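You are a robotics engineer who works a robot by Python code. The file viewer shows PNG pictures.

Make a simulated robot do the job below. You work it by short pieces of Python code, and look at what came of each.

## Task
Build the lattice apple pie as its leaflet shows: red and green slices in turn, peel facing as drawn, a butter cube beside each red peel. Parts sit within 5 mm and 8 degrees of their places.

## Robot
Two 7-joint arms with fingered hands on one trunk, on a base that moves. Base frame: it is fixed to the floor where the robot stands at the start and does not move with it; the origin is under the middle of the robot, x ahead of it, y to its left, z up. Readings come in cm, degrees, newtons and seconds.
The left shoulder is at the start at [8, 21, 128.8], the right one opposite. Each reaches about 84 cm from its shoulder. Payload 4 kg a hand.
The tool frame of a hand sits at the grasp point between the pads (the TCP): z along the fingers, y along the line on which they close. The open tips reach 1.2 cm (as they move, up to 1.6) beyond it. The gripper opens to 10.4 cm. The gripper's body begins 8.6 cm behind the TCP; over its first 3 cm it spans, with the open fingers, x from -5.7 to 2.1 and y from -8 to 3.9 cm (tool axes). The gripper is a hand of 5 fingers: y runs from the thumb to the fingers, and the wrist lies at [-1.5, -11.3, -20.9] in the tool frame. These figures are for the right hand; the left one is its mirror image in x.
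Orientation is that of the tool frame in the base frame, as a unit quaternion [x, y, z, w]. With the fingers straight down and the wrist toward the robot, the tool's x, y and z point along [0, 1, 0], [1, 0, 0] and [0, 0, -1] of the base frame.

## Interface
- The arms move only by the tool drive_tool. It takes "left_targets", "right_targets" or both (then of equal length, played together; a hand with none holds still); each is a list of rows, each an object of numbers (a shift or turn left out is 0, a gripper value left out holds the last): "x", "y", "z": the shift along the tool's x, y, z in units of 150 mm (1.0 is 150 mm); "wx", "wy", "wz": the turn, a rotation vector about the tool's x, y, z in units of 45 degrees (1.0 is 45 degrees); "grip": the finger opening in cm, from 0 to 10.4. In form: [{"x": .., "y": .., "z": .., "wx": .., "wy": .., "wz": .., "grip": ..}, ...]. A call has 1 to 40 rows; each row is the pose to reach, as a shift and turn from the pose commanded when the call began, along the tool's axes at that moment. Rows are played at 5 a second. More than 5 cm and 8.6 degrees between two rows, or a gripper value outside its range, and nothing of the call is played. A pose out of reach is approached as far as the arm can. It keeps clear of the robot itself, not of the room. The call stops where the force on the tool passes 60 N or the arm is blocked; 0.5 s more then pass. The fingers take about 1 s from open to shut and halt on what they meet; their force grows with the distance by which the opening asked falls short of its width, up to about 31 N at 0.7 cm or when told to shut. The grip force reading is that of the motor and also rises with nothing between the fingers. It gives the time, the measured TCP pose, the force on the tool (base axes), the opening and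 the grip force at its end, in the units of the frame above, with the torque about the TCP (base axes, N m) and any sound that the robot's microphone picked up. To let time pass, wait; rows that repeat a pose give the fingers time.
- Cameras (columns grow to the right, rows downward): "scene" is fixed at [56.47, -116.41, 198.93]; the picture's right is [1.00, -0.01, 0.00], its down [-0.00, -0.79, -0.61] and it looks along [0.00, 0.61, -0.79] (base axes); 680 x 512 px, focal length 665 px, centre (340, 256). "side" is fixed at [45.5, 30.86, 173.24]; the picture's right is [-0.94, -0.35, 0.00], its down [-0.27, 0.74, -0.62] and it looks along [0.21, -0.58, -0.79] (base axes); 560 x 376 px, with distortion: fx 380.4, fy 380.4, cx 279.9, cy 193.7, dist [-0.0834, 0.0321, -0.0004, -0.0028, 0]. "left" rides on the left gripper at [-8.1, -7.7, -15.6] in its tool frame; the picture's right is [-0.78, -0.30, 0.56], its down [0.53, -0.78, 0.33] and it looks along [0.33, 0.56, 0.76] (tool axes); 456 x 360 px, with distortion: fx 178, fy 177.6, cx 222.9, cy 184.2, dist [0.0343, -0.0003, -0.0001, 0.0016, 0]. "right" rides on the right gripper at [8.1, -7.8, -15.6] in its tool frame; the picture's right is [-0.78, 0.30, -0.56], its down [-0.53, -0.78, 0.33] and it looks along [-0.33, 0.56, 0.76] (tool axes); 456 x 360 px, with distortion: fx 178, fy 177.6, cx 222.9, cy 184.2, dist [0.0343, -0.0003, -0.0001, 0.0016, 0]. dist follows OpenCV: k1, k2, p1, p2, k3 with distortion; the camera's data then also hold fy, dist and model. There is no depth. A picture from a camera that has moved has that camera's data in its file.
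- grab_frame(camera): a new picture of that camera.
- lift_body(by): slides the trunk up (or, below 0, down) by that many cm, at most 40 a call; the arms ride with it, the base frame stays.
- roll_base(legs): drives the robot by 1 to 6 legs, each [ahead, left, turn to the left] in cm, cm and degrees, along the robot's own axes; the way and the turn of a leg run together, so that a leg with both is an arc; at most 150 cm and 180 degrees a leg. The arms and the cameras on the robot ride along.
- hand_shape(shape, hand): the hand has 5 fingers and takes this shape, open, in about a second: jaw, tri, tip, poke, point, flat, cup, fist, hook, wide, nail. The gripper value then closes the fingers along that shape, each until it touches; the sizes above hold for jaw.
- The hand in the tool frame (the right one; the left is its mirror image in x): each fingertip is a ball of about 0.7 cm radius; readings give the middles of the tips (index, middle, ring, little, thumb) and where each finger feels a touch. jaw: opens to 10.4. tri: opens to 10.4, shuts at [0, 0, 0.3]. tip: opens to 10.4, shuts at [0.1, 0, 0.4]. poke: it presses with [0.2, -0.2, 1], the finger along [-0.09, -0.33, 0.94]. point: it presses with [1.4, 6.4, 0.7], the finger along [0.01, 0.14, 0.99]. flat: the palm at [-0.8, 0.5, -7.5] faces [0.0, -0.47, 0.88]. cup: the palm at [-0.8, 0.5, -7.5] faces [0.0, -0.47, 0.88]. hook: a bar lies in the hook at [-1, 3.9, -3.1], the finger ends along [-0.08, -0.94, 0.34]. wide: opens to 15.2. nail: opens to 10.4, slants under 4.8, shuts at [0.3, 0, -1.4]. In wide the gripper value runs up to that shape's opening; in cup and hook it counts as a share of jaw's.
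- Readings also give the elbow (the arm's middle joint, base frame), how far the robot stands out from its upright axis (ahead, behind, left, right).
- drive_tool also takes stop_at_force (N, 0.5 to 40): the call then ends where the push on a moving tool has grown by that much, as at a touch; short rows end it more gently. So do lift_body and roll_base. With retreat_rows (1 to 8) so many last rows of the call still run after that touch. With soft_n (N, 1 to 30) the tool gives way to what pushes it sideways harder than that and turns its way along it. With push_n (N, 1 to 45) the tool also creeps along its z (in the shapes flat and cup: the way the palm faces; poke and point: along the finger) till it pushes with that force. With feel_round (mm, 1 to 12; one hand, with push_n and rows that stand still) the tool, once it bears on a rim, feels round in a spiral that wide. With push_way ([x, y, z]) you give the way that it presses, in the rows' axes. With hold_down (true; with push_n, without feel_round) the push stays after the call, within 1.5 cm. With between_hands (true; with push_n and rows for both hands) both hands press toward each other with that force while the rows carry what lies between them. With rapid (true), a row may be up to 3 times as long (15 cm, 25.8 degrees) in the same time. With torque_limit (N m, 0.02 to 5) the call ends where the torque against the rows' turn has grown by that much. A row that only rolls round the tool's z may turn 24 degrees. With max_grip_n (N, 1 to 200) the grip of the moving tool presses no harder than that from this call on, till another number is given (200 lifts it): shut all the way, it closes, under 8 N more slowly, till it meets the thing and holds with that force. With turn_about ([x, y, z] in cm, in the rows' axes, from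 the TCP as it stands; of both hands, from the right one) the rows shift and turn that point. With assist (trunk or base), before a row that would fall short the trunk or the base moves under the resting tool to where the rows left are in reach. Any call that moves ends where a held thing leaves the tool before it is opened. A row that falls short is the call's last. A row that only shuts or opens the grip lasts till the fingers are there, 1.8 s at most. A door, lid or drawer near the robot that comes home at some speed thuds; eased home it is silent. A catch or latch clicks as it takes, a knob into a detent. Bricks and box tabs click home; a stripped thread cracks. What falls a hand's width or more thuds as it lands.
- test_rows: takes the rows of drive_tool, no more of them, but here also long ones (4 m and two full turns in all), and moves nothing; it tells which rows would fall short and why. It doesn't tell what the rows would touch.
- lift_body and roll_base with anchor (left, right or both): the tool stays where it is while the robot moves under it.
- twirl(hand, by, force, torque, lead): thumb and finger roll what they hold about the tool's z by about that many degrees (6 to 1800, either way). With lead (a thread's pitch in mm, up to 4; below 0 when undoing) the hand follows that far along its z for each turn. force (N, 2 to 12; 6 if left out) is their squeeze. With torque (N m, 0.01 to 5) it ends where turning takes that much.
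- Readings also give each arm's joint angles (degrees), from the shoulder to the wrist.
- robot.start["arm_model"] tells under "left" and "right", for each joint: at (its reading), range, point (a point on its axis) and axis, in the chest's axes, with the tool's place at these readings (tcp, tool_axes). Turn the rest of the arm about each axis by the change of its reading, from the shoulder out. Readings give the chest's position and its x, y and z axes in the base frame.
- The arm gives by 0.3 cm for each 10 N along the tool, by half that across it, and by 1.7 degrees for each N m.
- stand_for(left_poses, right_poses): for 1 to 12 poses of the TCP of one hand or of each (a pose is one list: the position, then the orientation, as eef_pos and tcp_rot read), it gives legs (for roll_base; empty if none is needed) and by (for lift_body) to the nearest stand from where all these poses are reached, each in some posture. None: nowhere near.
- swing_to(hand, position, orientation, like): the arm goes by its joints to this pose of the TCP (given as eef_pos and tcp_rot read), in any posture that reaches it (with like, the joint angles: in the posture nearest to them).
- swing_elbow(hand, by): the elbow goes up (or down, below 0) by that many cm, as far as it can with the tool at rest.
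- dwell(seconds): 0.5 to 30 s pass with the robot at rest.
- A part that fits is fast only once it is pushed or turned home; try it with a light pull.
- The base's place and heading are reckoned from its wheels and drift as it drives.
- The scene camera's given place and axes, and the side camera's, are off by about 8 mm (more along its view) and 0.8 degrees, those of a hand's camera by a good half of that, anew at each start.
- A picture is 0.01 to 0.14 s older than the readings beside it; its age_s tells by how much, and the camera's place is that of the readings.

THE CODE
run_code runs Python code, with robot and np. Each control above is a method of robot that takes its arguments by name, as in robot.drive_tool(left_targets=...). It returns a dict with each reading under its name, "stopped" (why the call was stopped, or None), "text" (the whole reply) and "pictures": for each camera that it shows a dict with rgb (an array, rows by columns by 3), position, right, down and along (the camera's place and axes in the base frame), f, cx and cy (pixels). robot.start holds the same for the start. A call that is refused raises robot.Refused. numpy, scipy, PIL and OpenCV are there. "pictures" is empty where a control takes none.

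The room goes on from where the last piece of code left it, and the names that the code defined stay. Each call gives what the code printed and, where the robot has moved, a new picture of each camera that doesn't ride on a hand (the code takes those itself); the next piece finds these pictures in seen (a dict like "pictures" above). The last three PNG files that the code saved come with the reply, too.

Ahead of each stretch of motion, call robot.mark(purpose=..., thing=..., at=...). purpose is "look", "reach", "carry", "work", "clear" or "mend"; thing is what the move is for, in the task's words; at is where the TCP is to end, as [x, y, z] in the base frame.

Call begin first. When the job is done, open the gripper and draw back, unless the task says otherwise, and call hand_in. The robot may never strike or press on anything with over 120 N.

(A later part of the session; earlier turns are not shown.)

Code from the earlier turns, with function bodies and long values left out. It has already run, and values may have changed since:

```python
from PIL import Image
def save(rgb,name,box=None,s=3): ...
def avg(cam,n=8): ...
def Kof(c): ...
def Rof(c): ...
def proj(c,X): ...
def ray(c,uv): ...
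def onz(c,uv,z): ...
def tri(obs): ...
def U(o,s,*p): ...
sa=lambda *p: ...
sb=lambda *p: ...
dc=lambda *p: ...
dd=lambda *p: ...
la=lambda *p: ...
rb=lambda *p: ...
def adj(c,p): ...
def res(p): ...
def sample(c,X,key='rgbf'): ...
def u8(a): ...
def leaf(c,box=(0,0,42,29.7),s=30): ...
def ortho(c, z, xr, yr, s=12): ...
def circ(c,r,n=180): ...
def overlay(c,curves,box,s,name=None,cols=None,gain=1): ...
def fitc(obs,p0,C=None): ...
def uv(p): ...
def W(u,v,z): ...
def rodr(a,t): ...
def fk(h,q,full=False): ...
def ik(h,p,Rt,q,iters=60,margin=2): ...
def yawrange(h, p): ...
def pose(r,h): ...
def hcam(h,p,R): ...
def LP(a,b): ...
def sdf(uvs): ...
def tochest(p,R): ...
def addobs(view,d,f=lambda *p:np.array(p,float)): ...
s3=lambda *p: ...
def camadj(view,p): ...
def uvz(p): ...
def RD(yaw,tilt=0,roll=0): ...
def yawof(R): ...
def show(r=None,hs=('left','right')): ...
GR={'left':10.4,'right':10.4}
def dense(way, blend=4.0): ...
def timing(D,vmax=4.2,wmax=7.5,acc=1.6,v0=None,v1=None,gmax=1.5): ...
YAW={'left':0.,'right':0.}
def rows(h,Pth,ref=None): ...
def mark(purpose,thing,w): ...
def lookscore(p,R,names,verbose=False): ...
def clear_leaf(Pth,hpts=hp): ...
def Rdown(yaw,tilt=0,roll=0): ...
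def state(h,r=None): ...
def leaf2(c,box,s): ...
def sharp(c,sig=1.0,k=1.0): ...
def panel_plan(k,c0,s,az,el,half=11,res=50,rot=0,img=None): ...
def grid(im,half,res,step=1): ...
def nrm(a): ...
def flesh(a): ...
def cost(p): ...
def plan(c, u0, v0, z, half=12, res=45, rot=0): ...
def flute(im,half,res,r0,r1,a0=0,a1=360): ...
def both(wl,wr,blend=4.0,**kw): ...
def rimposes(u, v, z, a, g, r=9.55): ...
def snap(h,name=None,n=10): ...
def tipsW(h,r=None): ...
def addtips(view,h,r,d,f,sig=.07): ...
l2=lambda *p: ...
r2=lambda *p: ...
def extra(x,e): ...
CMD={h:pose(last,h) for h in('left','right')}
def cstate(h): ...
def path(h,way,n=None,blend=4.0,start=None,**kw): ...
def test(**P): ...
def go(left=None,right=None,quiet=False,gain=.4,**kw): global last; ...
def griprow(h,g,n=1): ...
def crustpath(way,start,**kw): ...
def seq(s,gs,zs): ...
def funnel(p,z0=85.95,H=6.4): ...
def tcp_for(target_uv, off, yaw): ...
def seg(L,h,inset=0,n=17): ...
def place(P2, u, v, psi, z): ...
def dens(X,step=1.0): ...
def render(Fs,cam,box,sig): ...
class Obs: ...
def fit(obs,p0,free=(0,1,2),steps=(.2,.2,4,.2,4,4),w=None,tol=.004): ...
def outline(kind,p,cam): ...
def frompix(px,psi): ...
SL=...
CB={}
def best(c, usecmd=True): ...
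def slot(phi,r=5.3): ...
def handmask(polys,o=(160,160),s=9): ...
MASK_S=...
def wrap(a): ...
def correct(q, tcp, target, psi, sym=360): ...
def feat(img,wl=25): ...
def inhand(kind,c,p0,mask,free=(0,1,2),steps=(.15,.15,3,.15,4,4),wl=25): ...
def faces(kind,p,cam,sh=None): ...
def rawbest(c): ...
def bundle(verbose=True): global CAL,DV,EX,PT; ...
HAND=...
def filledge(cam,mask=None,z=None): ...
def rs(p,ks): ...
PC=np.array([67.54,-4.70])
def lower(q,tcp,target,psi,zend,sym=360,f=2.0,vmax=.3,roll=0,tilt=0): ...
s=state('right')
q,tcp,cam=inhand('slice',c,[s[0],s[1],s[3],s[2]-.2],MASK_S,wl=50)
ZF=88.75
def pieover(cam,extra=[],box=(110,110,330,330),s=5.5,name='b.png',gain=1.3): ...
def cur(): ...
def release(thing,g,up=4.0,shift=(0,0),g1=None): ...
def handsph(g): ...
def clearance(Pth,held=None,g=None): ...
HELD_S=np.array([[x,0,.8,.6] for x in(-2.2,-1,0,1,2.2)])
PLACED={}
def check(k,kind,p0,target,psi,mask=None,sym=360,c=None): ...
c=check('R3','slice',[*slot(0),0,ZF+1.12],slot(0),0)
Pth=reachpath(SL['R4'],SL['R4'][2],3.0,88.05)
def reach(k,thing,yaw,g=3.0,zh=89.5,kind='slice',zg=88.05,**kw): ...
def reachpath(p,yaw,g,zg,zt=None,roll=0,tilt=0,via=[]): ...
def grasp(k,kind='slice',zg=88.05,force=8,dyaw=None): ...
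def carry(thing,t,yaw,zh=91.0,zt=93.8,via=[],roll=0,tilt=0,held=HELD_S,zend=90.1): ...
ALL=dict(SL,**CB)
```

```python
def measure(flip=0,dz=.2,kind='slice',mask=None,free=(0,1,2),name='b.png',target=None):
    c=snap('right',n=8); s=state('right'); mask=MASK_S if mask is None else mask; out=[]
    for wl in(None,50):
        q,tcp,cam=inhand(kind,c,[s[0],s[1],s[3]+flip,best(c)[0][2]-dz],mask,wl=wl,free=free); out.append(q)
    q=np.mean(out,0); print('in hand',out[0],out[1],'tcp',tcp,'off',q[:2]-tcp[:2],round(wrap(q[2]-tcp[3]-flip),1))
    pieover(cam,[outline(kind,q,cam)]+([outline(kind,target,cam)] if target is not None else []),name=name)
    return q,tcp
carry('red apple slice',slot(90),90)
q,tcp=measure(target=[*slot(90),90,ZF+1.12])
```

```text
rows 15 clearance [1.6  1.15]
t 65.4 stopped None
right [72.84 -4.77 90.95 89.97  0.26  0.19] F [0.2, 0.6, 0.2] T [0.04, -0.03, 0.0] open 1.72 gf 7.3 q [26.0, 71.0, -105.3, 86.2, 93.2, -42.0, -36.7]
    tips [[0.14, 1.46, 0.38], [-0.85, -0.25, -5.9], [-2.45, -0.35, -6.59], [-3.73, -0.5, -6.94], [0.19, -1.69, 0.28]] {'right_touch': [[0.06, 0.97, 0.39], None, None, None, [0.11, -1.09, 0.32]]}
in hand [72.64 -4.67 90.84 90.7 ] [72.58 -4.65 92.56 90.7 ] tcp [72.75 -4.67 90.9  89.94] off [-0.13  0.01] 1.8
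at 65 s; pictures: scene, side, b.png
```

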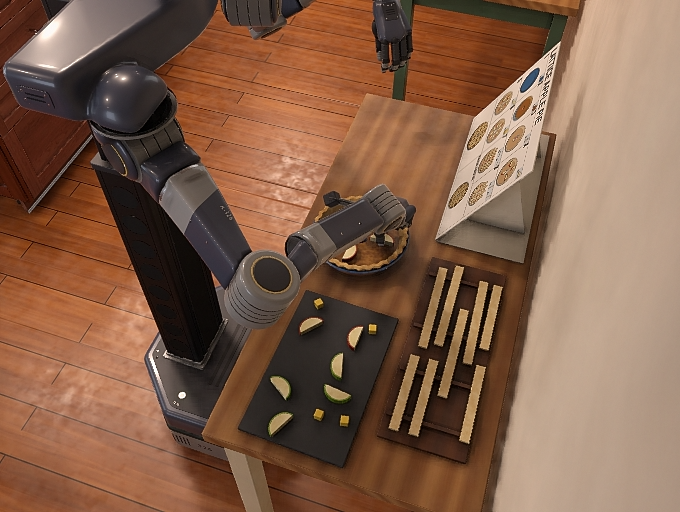

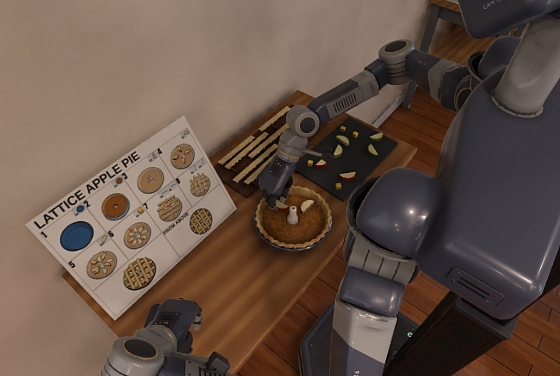

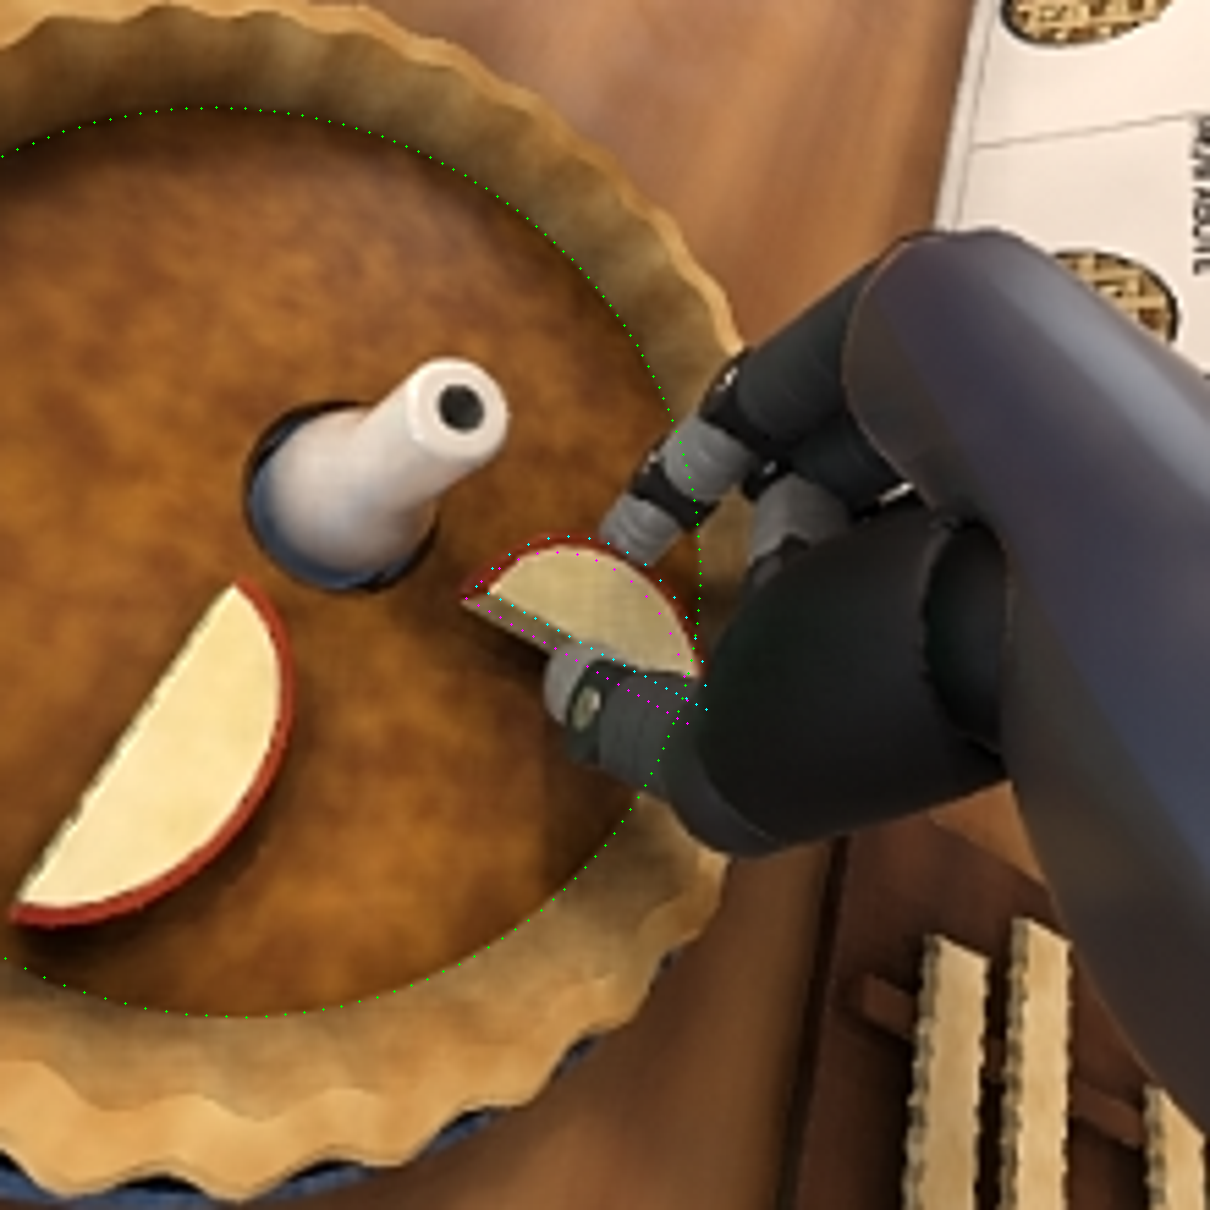

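```python
q[2]-=1.3
lower(q,tcp,slot(90),90,89.7)
release('red apple slice',2.5)
c=check('R4','slice',[*slot(90),90,ZF+1.12],slot(90),90)
q,_,_=inhand('slice',c,PLACED['R3'][1],HAND,wl=50); print('R3 again',q,slot(0))
```

```text
correction [ 0.23 -0.04 -0.4 ]
t 67.1 stopped stopped in row 5 (right hand): the force on the tool changed by as much as was asked; the commanded pose now lies on the row's line, as far along as the tool got
right [73.02 -4.64 90.03 89.39 -0.06 -0.34] F [0.6, 0.5, 1.6] T [0.02, -0.02, -0.02] open 1.71 gf 8.6 q [25.9, 69.8, -105.7, 85.2, 92.1, -41.0, -36.9]
    tips [[0.14, 1.46, 0.38], [-0.85, -0.25, -5.9], [-2.45, -0.35, -6.59], [-3.73, -0.5, -6.94], [0.19, -1.69, 0.28]] {'right_touch': [[0.21, 1.03, 0.5], None, None, None, [0.08, -1.1, 0.28]]}
t 70.0 stopped None
right [73.09 -4.72 93.96 89.16  0.07 -0.25] F [0.4, -0.2, -0.2] T [0.01, -0.02, -0.03] open 2.69 gf 0.2 q [26.9, 73.6, -102.5, 89.2, 92.9, -44.7, -33.4]
    tips [[0.02, 2.0, 0.4], [-0.7, -0.45, -4.76], [-2.53, -0.67, -5.6], [-3.67, -0.75, -6.18], [-0.06, -2.0, 0.34]] {}
placed R4 [72.86 -4.72 89.46 89.87] error mm [ 0.2 -0.2] deg -0.5
R3 again [ 67.34 -10.03  -2.99  89.87] [ 67.54 -10.  ]
at 70 s; pictures: scene, side, b.png
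```

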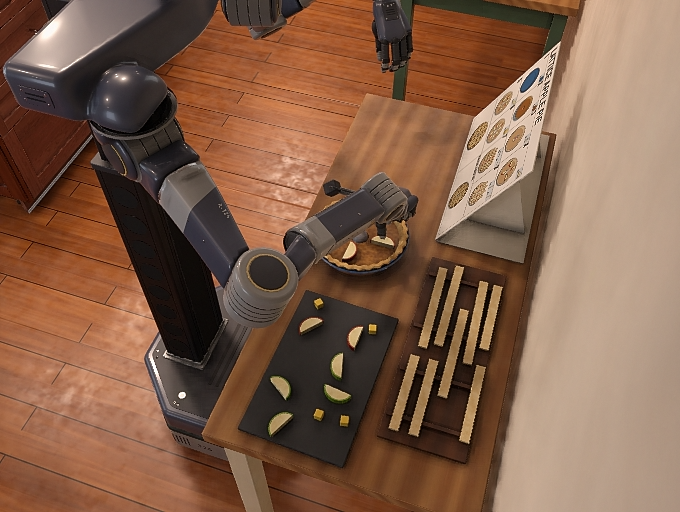

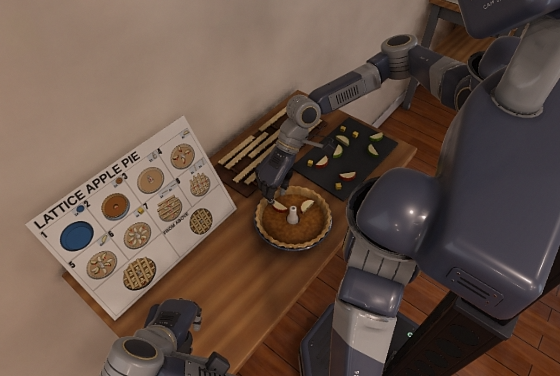

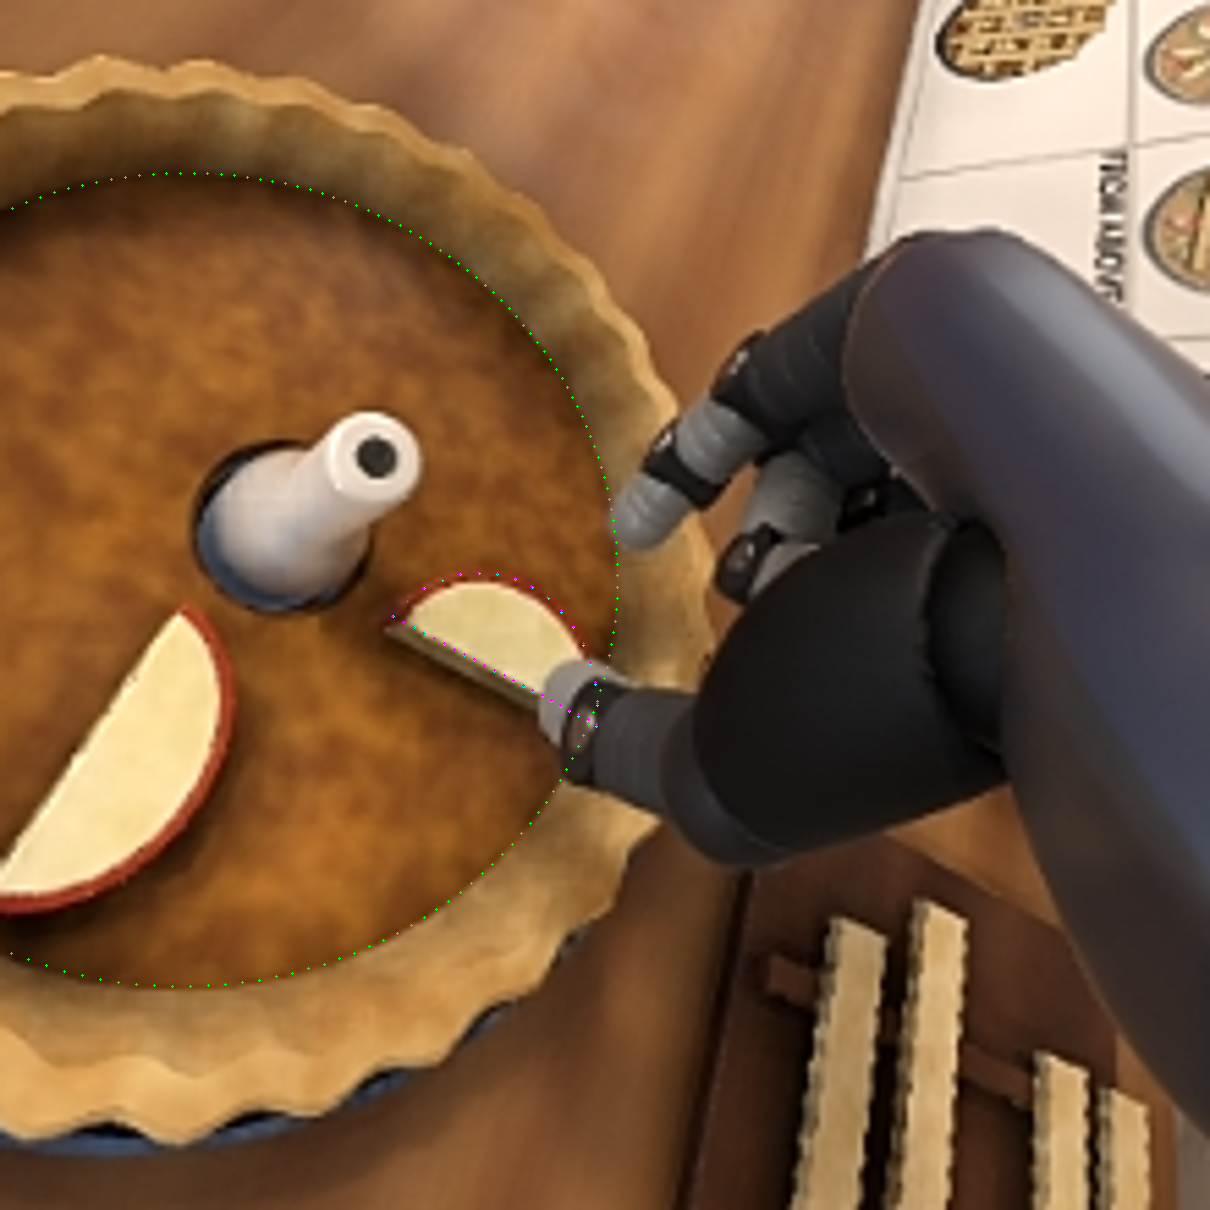

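```python
reach('R2','red apple slice',SL['R2'][2]-180,roll=-6,via=[[73,-14,94.2,55,0,-2,3.0]]); grasp('R2')
```

```text
rows 21 clearance [4.18 2.31]
t 74.6 stopped None
right [ 64.57 -28.26  89.43 -39.53   0.04  -5.95] F [-0.3, -0.7, 0.7] T [0.01, -0.01, 0.02] open 3.0 gf 0.0 q [68.0, 39.2, -123.3, 119.8, -4.0, -107.5, 95.8]
    tips [[0.04, 2.17, 0.51], [-0.72, -0.44, -4.77], [-2.53, -0.67, -5.6], [-3.67, -0.75, -6.18], [0.06, -2.21, 0.28]] {}
seen [ 64.6  -28.25 140.34  87.85] known [ 64.62 -28.15 140.34  87.85] tcp [ 64.67 -28.25  89.41 -39.58]
t 76.1 stopped None
right [ 64.73 -28.17  88.04 -39.52  -0.11  -5.87] F [1.0, -1.6, 2.6] T [-0.04, -0.03, 0.01] open 1.51 gf 7.8 q [68.6, 39.1, -125.4, 117.8, -4.8, -105.3, 97.2]
    tips [[0.01, 1.71, 0.47], [-0.79, -0.45, -4.84], [-2.53, -0.67, -5.6], [-3.67, -0.75, -6.18], [0.05, -1.74, 0.28]] {'right_touch': [[0.18, 1.6, 1.04], None, None, None, [-0.14, -1.02, 0.19]]}
at 76 s; pictures: scene, side, a.png
```

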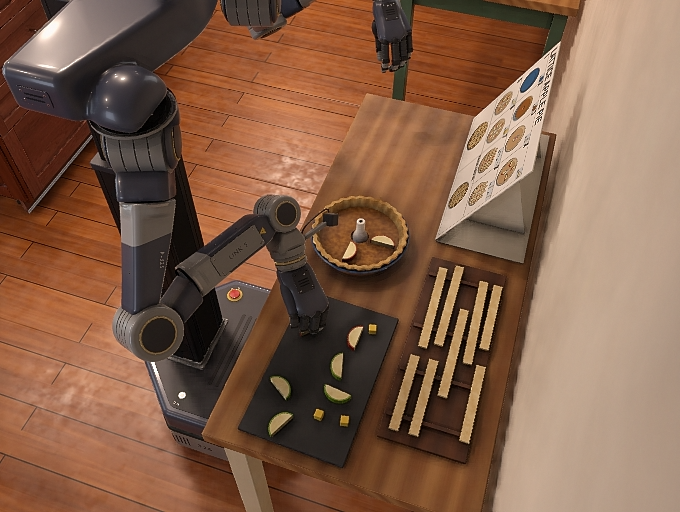

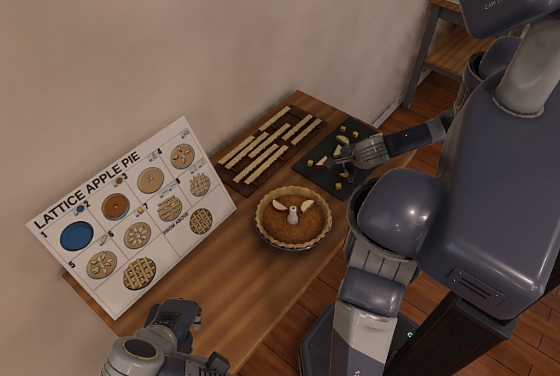

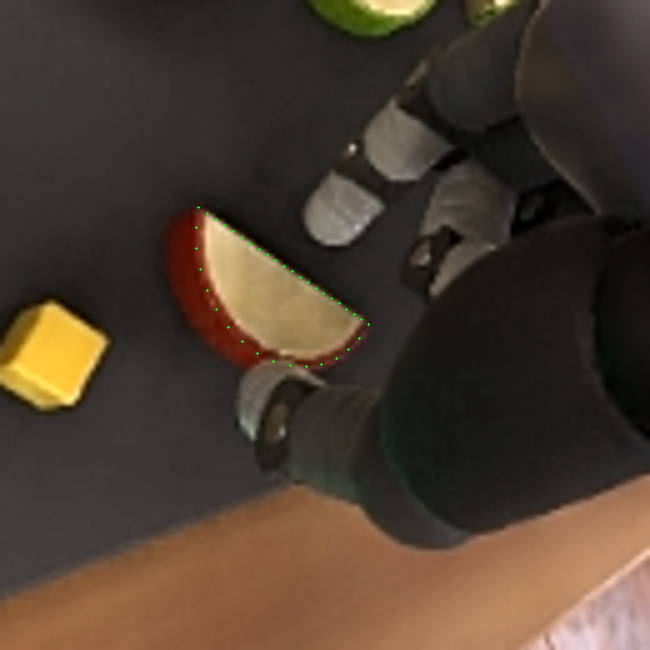

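```python
def carry(thing,t,yaw,zh=91.0,zt=93.8,via=[],roll=0,tilt=0,held=HELD_S,zend=90.1,z0=None):
    s=cur(); way=[[s[0],s[1],z0 or min(zt,93.8),s[3],s[4],s[5],0]]+via+[[t[0],t[1],zt,yaw,tilt,roll,0],[t[0],t[1],zh,yaw,tilt,roll,0]]
    Pth=path('right',way,blend=[3.5]+[5]*len(via)+[2.0]); cl=clearance(Pth,held); print('rows',len(Pth),'clearance',cl)
    tr=robot.test_rows(right_targets=rows('right',Pth,CMD['right']))
    if 'every row is in reach' not in tr['text'] or cl.min()<.3: print(tr['text']); raise RuntimeError('not played')
    mark('carry',thing,[t[0],t[1],zend]); go(right=Pth)
carry('red apple slice',slot(180),0,zt=96.6,roll=-6,z0=94.5,zh=91.3)
q,tcp=measure(flip=180,target=[*slot(180),180,ZF+1.12])
Sc=avg('scene',3); Sp=avg('side',3); ims=[]
for v in(('scene',Sc,0),('side',Sp,0)):
    c=camadj(v,CAL); qq=proj(c,W(*PC,92))[0].astype(int); ims.append(overlay(c,[],(qq[0]-40,qq[1]-45,qq[0]+40,qq[1]+35),9,gain=1.4))
Image.fromarray(np.hstack(ims)).save('c.png')
```

```text
rows 12 clearance [0.78 1.25]
t 79.3 stopped None
right [67.37  0.49 91.19  0.16  0.38 -5.81] F [0.7, 0.5, 0.2] T [-0.01, 0.0, -0.01] open 1.72 gf 8.1 q [74.9, -29.5, -118.6, 93.4, -53.0, -80.3, 35.2]
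    tips [[-0.04, 1.52, 0.45], [-0.81, -0.18, -5.81], [-2.42, -0.44, -6.49], [-3.65, -0.64, -7.11], [-0.03, -1.55, 0.32]] {'right_touch': [[-0.01, 1.1, 0.42], None, None, None, [0.06, -0.97, 0.27]]}
in hand [ 67.53   0.56 179.92  91.01] [ 67.5    0.58 178.77  91.01] tcp [67.42  0.54 91.21  0.16] off [0.1  0.03] -0.8
at 79 s; pictures: scene, side, b.png, c.png
```

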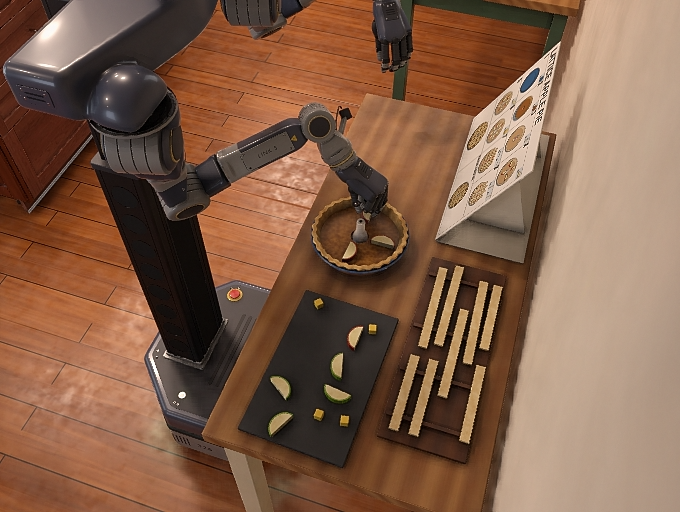

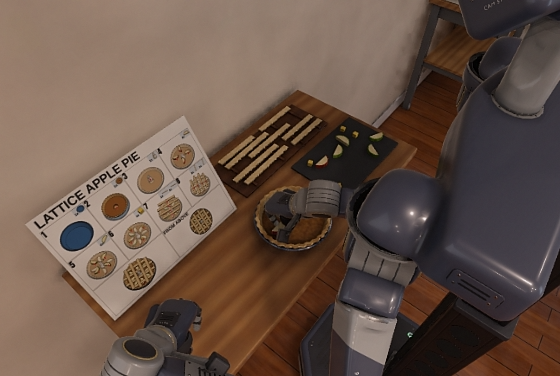

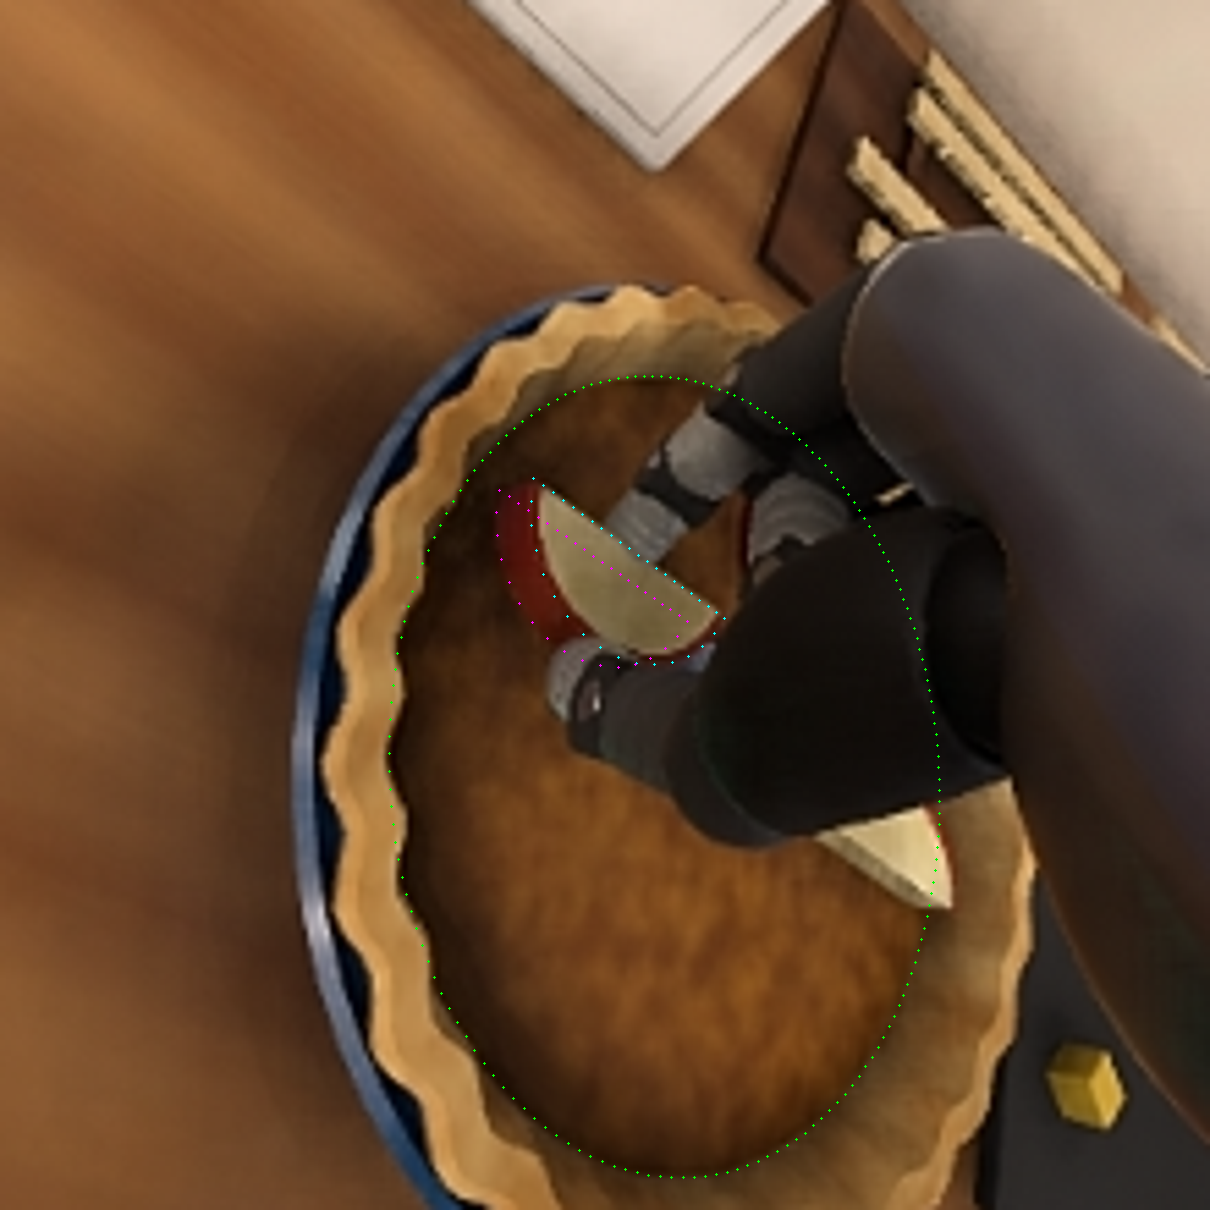

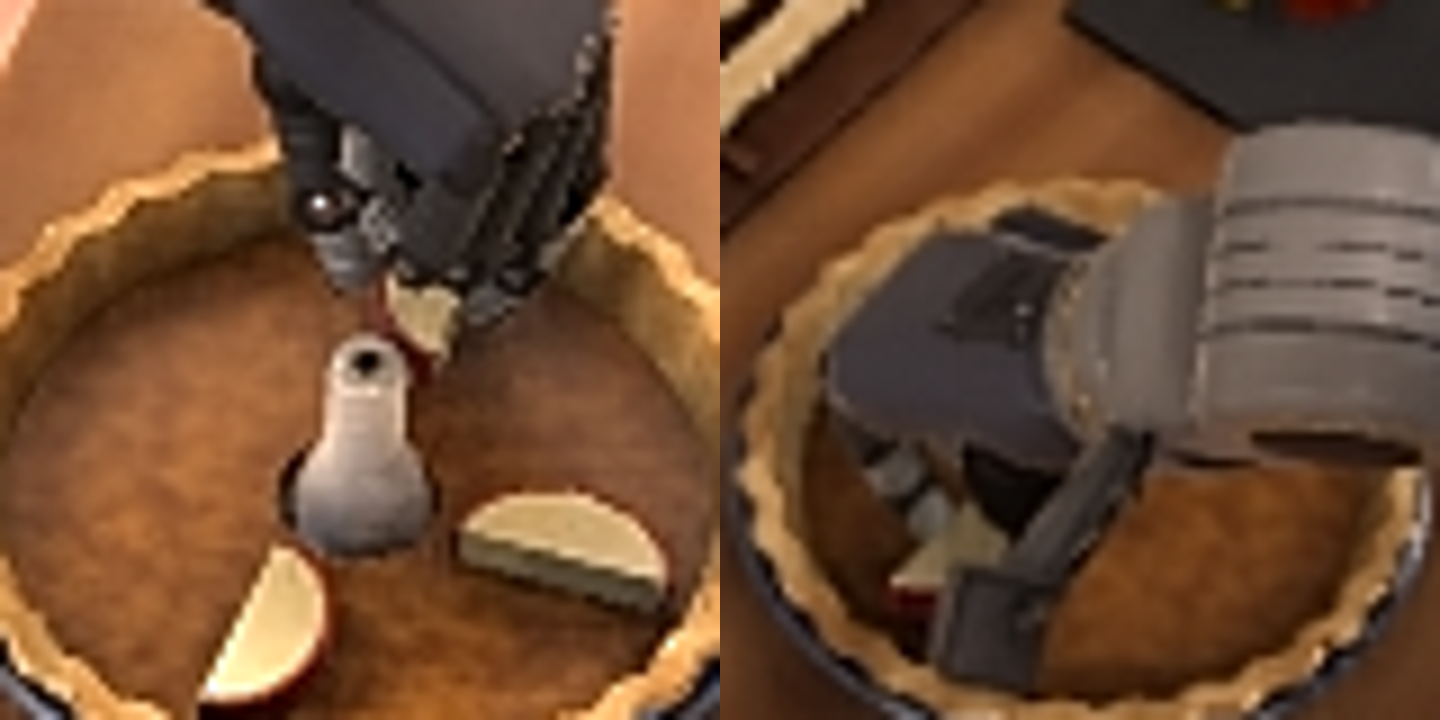

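```python
lower(q,tcp,slot(180),180,89.7,roll=-6)
release('red apple slice',2.5,up=4.5)
c=check('R2','slice',[*slot(180),180,ZF+1.12],slot(180),180)
```

```text
correction [0.03 0.03 0.65]
t 81.2 stopped stopped in row 6 (right hand): the force on the tool changed by as much as was asked; the commanded pose now lies on the row's line, as far along as the tool got
right [67.58  0.64 90.13  0.9   0.23 -5.94] F [1.4, 0.6, 1.9] T [0.02, -0.02, 0.03] open 1.87 gf 8.5 q [75.0, -27.5, -119.1, 92.1, -51.5, -78.8, 36.7]
    tips [[-0.02, 1.52, 0.35], [-0.81, -0.18, -5.81], [-2.52, -0.32, -6.43], [-3.65, -0.64, -7.11], [0.14, -1.55, 0.2]] {'right_touch': [[0.08, 1.13, 0.54], None, None, None, [0.06, -0.98, 0.19]]}
t 83.3 stopped None
right [67.5   0.58 94.55  0.9   0.23 -5.94] F [-0.5, 0.3, -0.4] T [-0.01, 0.01, 0.01] open 2.56 gf 0.1 q [76.2, -32.6, -120.5, 96.7, -54.7, -83.4, 30.5]
    tips [[0.0, 1.92, 0.4], [-0.95, -0.35, -4.79], [-2.52, -0.68, -5.68], [-3.56, -0.77, -6.18], [0.02, -2.0, 0.31]] {}
placed R2 [ 67.59   0.59 179.49  89.87] error mm [ 0.5 -0.1] deg -0.5
at 83 s; pictures: scene, side, b.png
```

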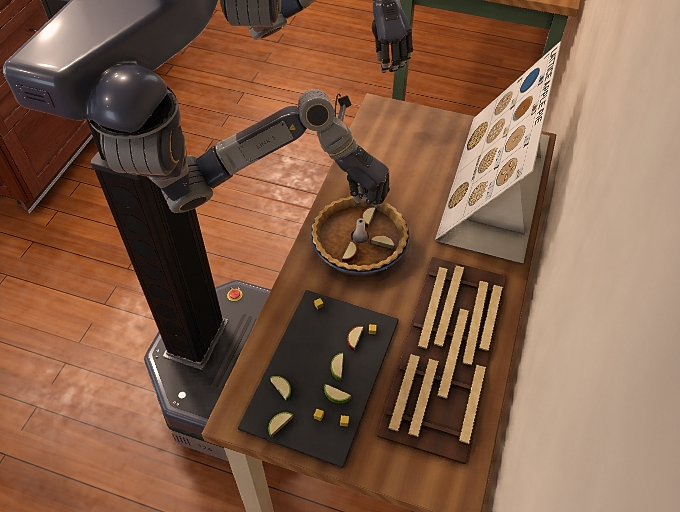

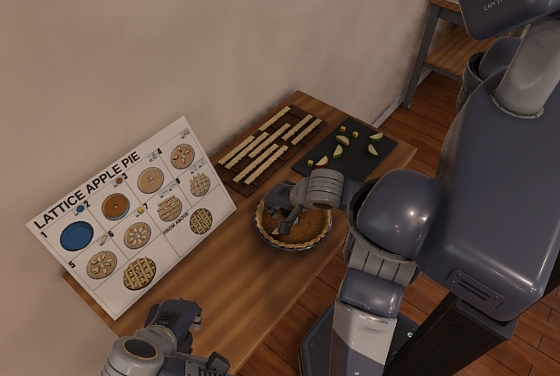

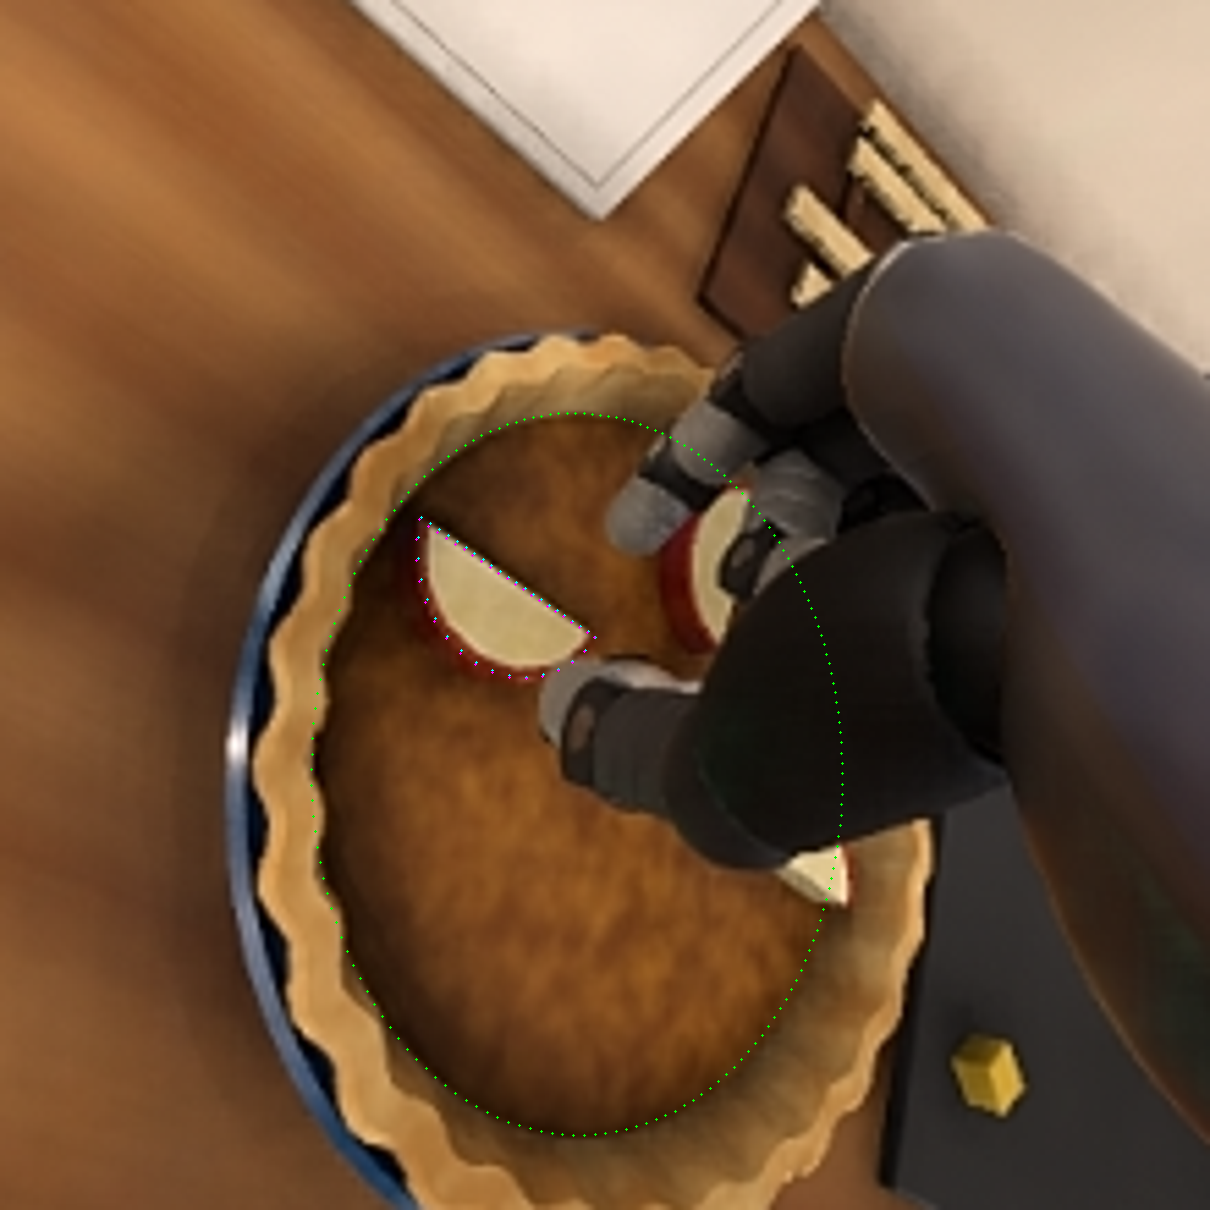

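```python
reach('R1','red apple slice',SL['R1'][2]-180,roll=-6,zt=96.6,via=[[70,-10,96.2,-1,0,-6,3.0]]); grasp('R1',zg=88.1)
```

```text
rows 11 clearance [1.8  3.75]
t 86.0 stopped None
right [ 73.68 -28.2   89.45  -1.89   0.05  -6.1 ] F [-0.6, 0.1, 0.6] T [0.02, -0.04, 0.02] open 3.05 gf 0.2 q [91.4, 19.8, -110.3, 113.2, -2.1, -74.2, 25.3]
    tips [[0.16, 2.25, 0.45], [-0.91, -0.41, -4.83], [-2.52, -0.69, -5.53], [-3.6, -0.86, -6.22], [0.01, -2.35, 0.28]] {}
seen [ 73.76 -28.13 177.85  87.85] known [ 73.82 -28.07 177.85  87.85] tcp [ 73.66 -28.22  89.41  -1.92]
t 88.4 stopped None
right [ 73.85 -28.06  88.04  -1.89   0.05  -6.1 ] F [-0.3, 0.0, -0.1] T [0.0, 0.01, 0.0] open 1.88 gf 8.1 q [90.8, 21.5, -112.0, 110.9, -2.4, -71.6, 28.2]
    tips [[-0.02, 1.4, 0.35], [-0.76, -0.36, -5.3], [-2.56, -0.69, -6.07], [-3.6, -0.79, -6.76], [-0.01, -1.73, 0.31]] {'right_touch': [[0.04, 1.03, 0.36], None, None, None, [0.07, -1.13, 0.36]]}
at 88 s; pictures: scene, side, a.png
```

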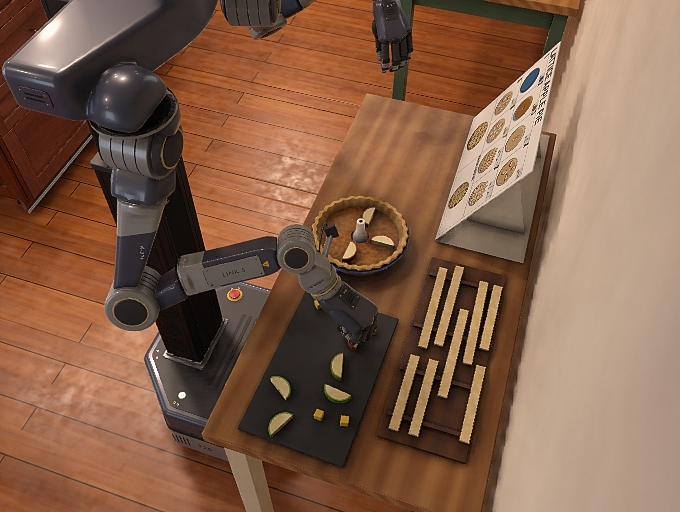

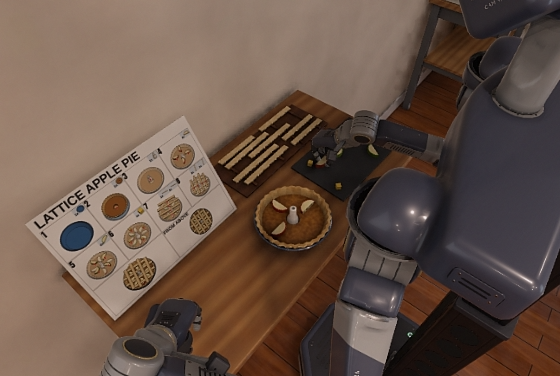

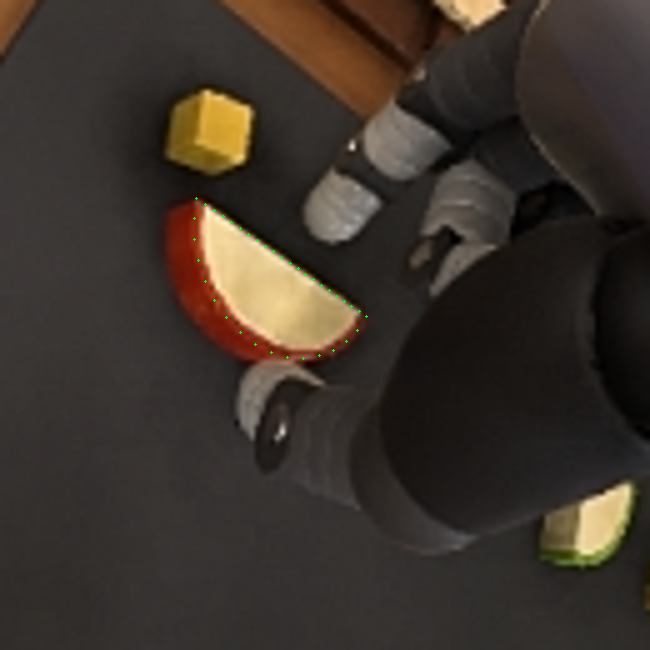

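```python
carry('red apple slice',slot(270),90,roll=-6,via=[[63,-12,93.8,70,0,-6,0]])
q,tcp=measure(flip=180,target=[*slot(270),270,ZF+1.12])
```

```text
rows 17 clearance [1.52 1.25]
t 92.2 stopped None
right [62.26 -4.71 90.9  89.71  0.04 -6.05] F [0.8, -0.3, -1.1] T [0.02, -0.04, 0.0] open 1.88 gf 8.0 q [45.7, 32.7, -98.4, 110.6, 45.7, -67.4, -30.2]
    tips [[-0.02, 1.4, 0.35], [-0.72, -0.14, -5.89], [-2.58, -0.47, -6.52], [-3.64, -0.61, -7.1], [0.01, -1.62, 0.3]] {'right_touch': [[0.01, 0.99, 0.38], None, None, None, [0.07, -1.1, 0.37]]}
in hand [ 62.32  -4.61 270.76  90.74] [ 62.33  -4.61 270.64  90.74] tcp [62.21 -4.7  90.94 89.66] off [0.12 0.09] 1.0
at 92 s; pictures: scene, side, b.png
```

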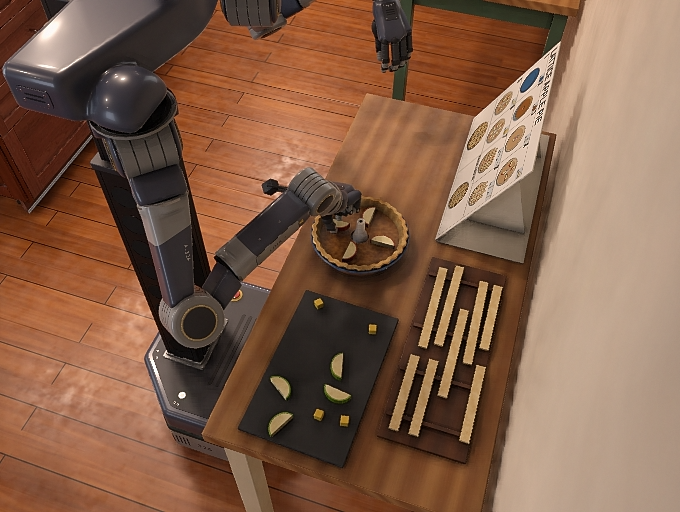

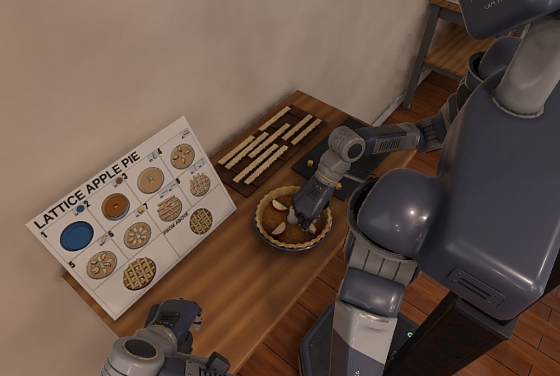

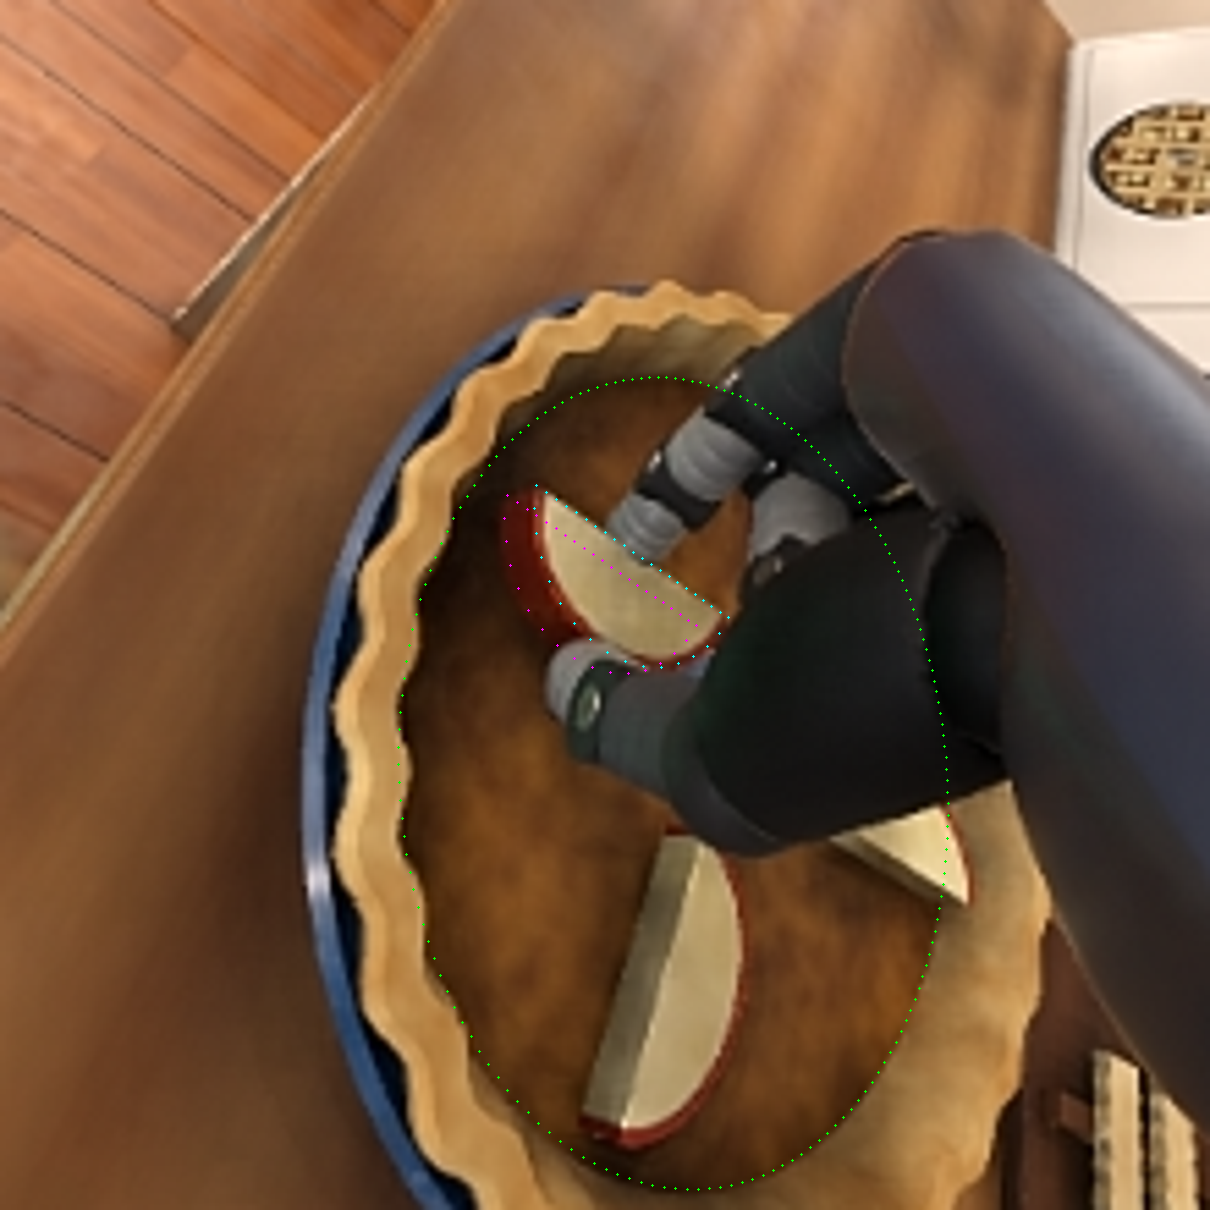

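```python
lower(q,tcp,slot(270),270,89.7,roll=-6)
release('red apple slice',2.5)
c=check('R1','slice',[*slot(270),270,ZF+1.12],slot(270),270)
e=PLACED['R1'][1]-PLACED['R1'][2]
if np.linalg.norm(e[:2])<.25 and abs(e[2])<4:
    reach('G3','green apple slice',SL['G3'][2]); grasp('G3',zg=88.07)
```

```text
correction [-0.09 -0.09 -0.7 ]
t 93.9 stopped stopped in row 5 (right hand): the force on the tool changed by as much as was asked; the commanded pose now lies on the row's line, as far along as the tool got
right [62.28 -4.69 89.98 89.01  0.05 -5.83] F [-0.3, 0.6, 0.5] T [0.06, -0.01, 0.0] open 1.88 gf 7.5 q [47.1, 32.0, -100.1, 109.6, 44.9, -66.0, -30.7]
    tips [[-0.02, 1.4, 0.35], [-0.72, -0.14, -5.89], [-2.58, -0.47, -6.52], [-3.64, -0.61, -7.1], [-0.02, -1.69, 0.25]] {'right_touch': [[0.13, 1.11, 0.54], None, None, None, [0.01, -1.15, 0.31]]}
t 96.0 stopped None
right [62.3  -4.72 93.97 89.    0.16 -5.85] F [-0.3, 0.4, 0.3] T [0.0, -0.02, -0.01] open 2.72 gf 0.1 q [41.7, 34.6, -92.7, 114.3, 47.1, -72.3, -26.2]
    tips [[0.01, 1.98, 0.44], [-0.85, -0.49, -4.89], [-2.54, -0.78, -5.54], [-3.63, -0.87, -6.18], [0.01, -2.02, 0.34]] {}
placed R1 [ 62.37  -4.75 271.62  89.87] error mm [ 1.3 -0.5] deg 1.6
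rows 12 clearance [3.43 1.92]
t 99.5 stopped None
right [ 64.93 -42.11  89.43  56.4   -0.31  -0.11] F [-0.2, -0.9, 0.3] T [0.01, 0.0, 0.01] open 3.11 gf 0.0 q [106.2, 59.7, -105.6, 98.3, 92.0, -63.3, -68.5]
    tips [[-0.06, 2.19, 0.4], [-0.82, -0.29, -4.71], [-2.54, -0.78, -5.54], [-3.63, -0.87, -6.18], [0.11, -2.32, 0.34]] {}
seen [ 64.71 -42.13  56.14  87.85] known [ 64.68 -42.26  56.14  87.85] tcp [ 64.84 -42.14  89.43  56.36]
t 101.5 stopped None
right [ 64.65 -42.23  88.2   56.4   -0.31  -0.11] F [0.3, 0.3, -0.3] T [0.01, -0.01, -0.03] open 2.03 gf 8.2 q [106.4, 58.8, -107.3, 96.6, 91.9, -61.9, -70.5]
    tips [[0.07, 1.5, 0.33], [-0.85, -0.31, -4.92], [-2.51, -0.72, -5.65], [-3.67, -0.89, -6.3], [-0.04, -1.65, 0.19]] {'right_touch': [[0.12, 1.04, 0.32], None, None, None, [-0.01, -1.06, 0.22]]}
at 102 s; pictures: scene, side, b.png, a.png
```

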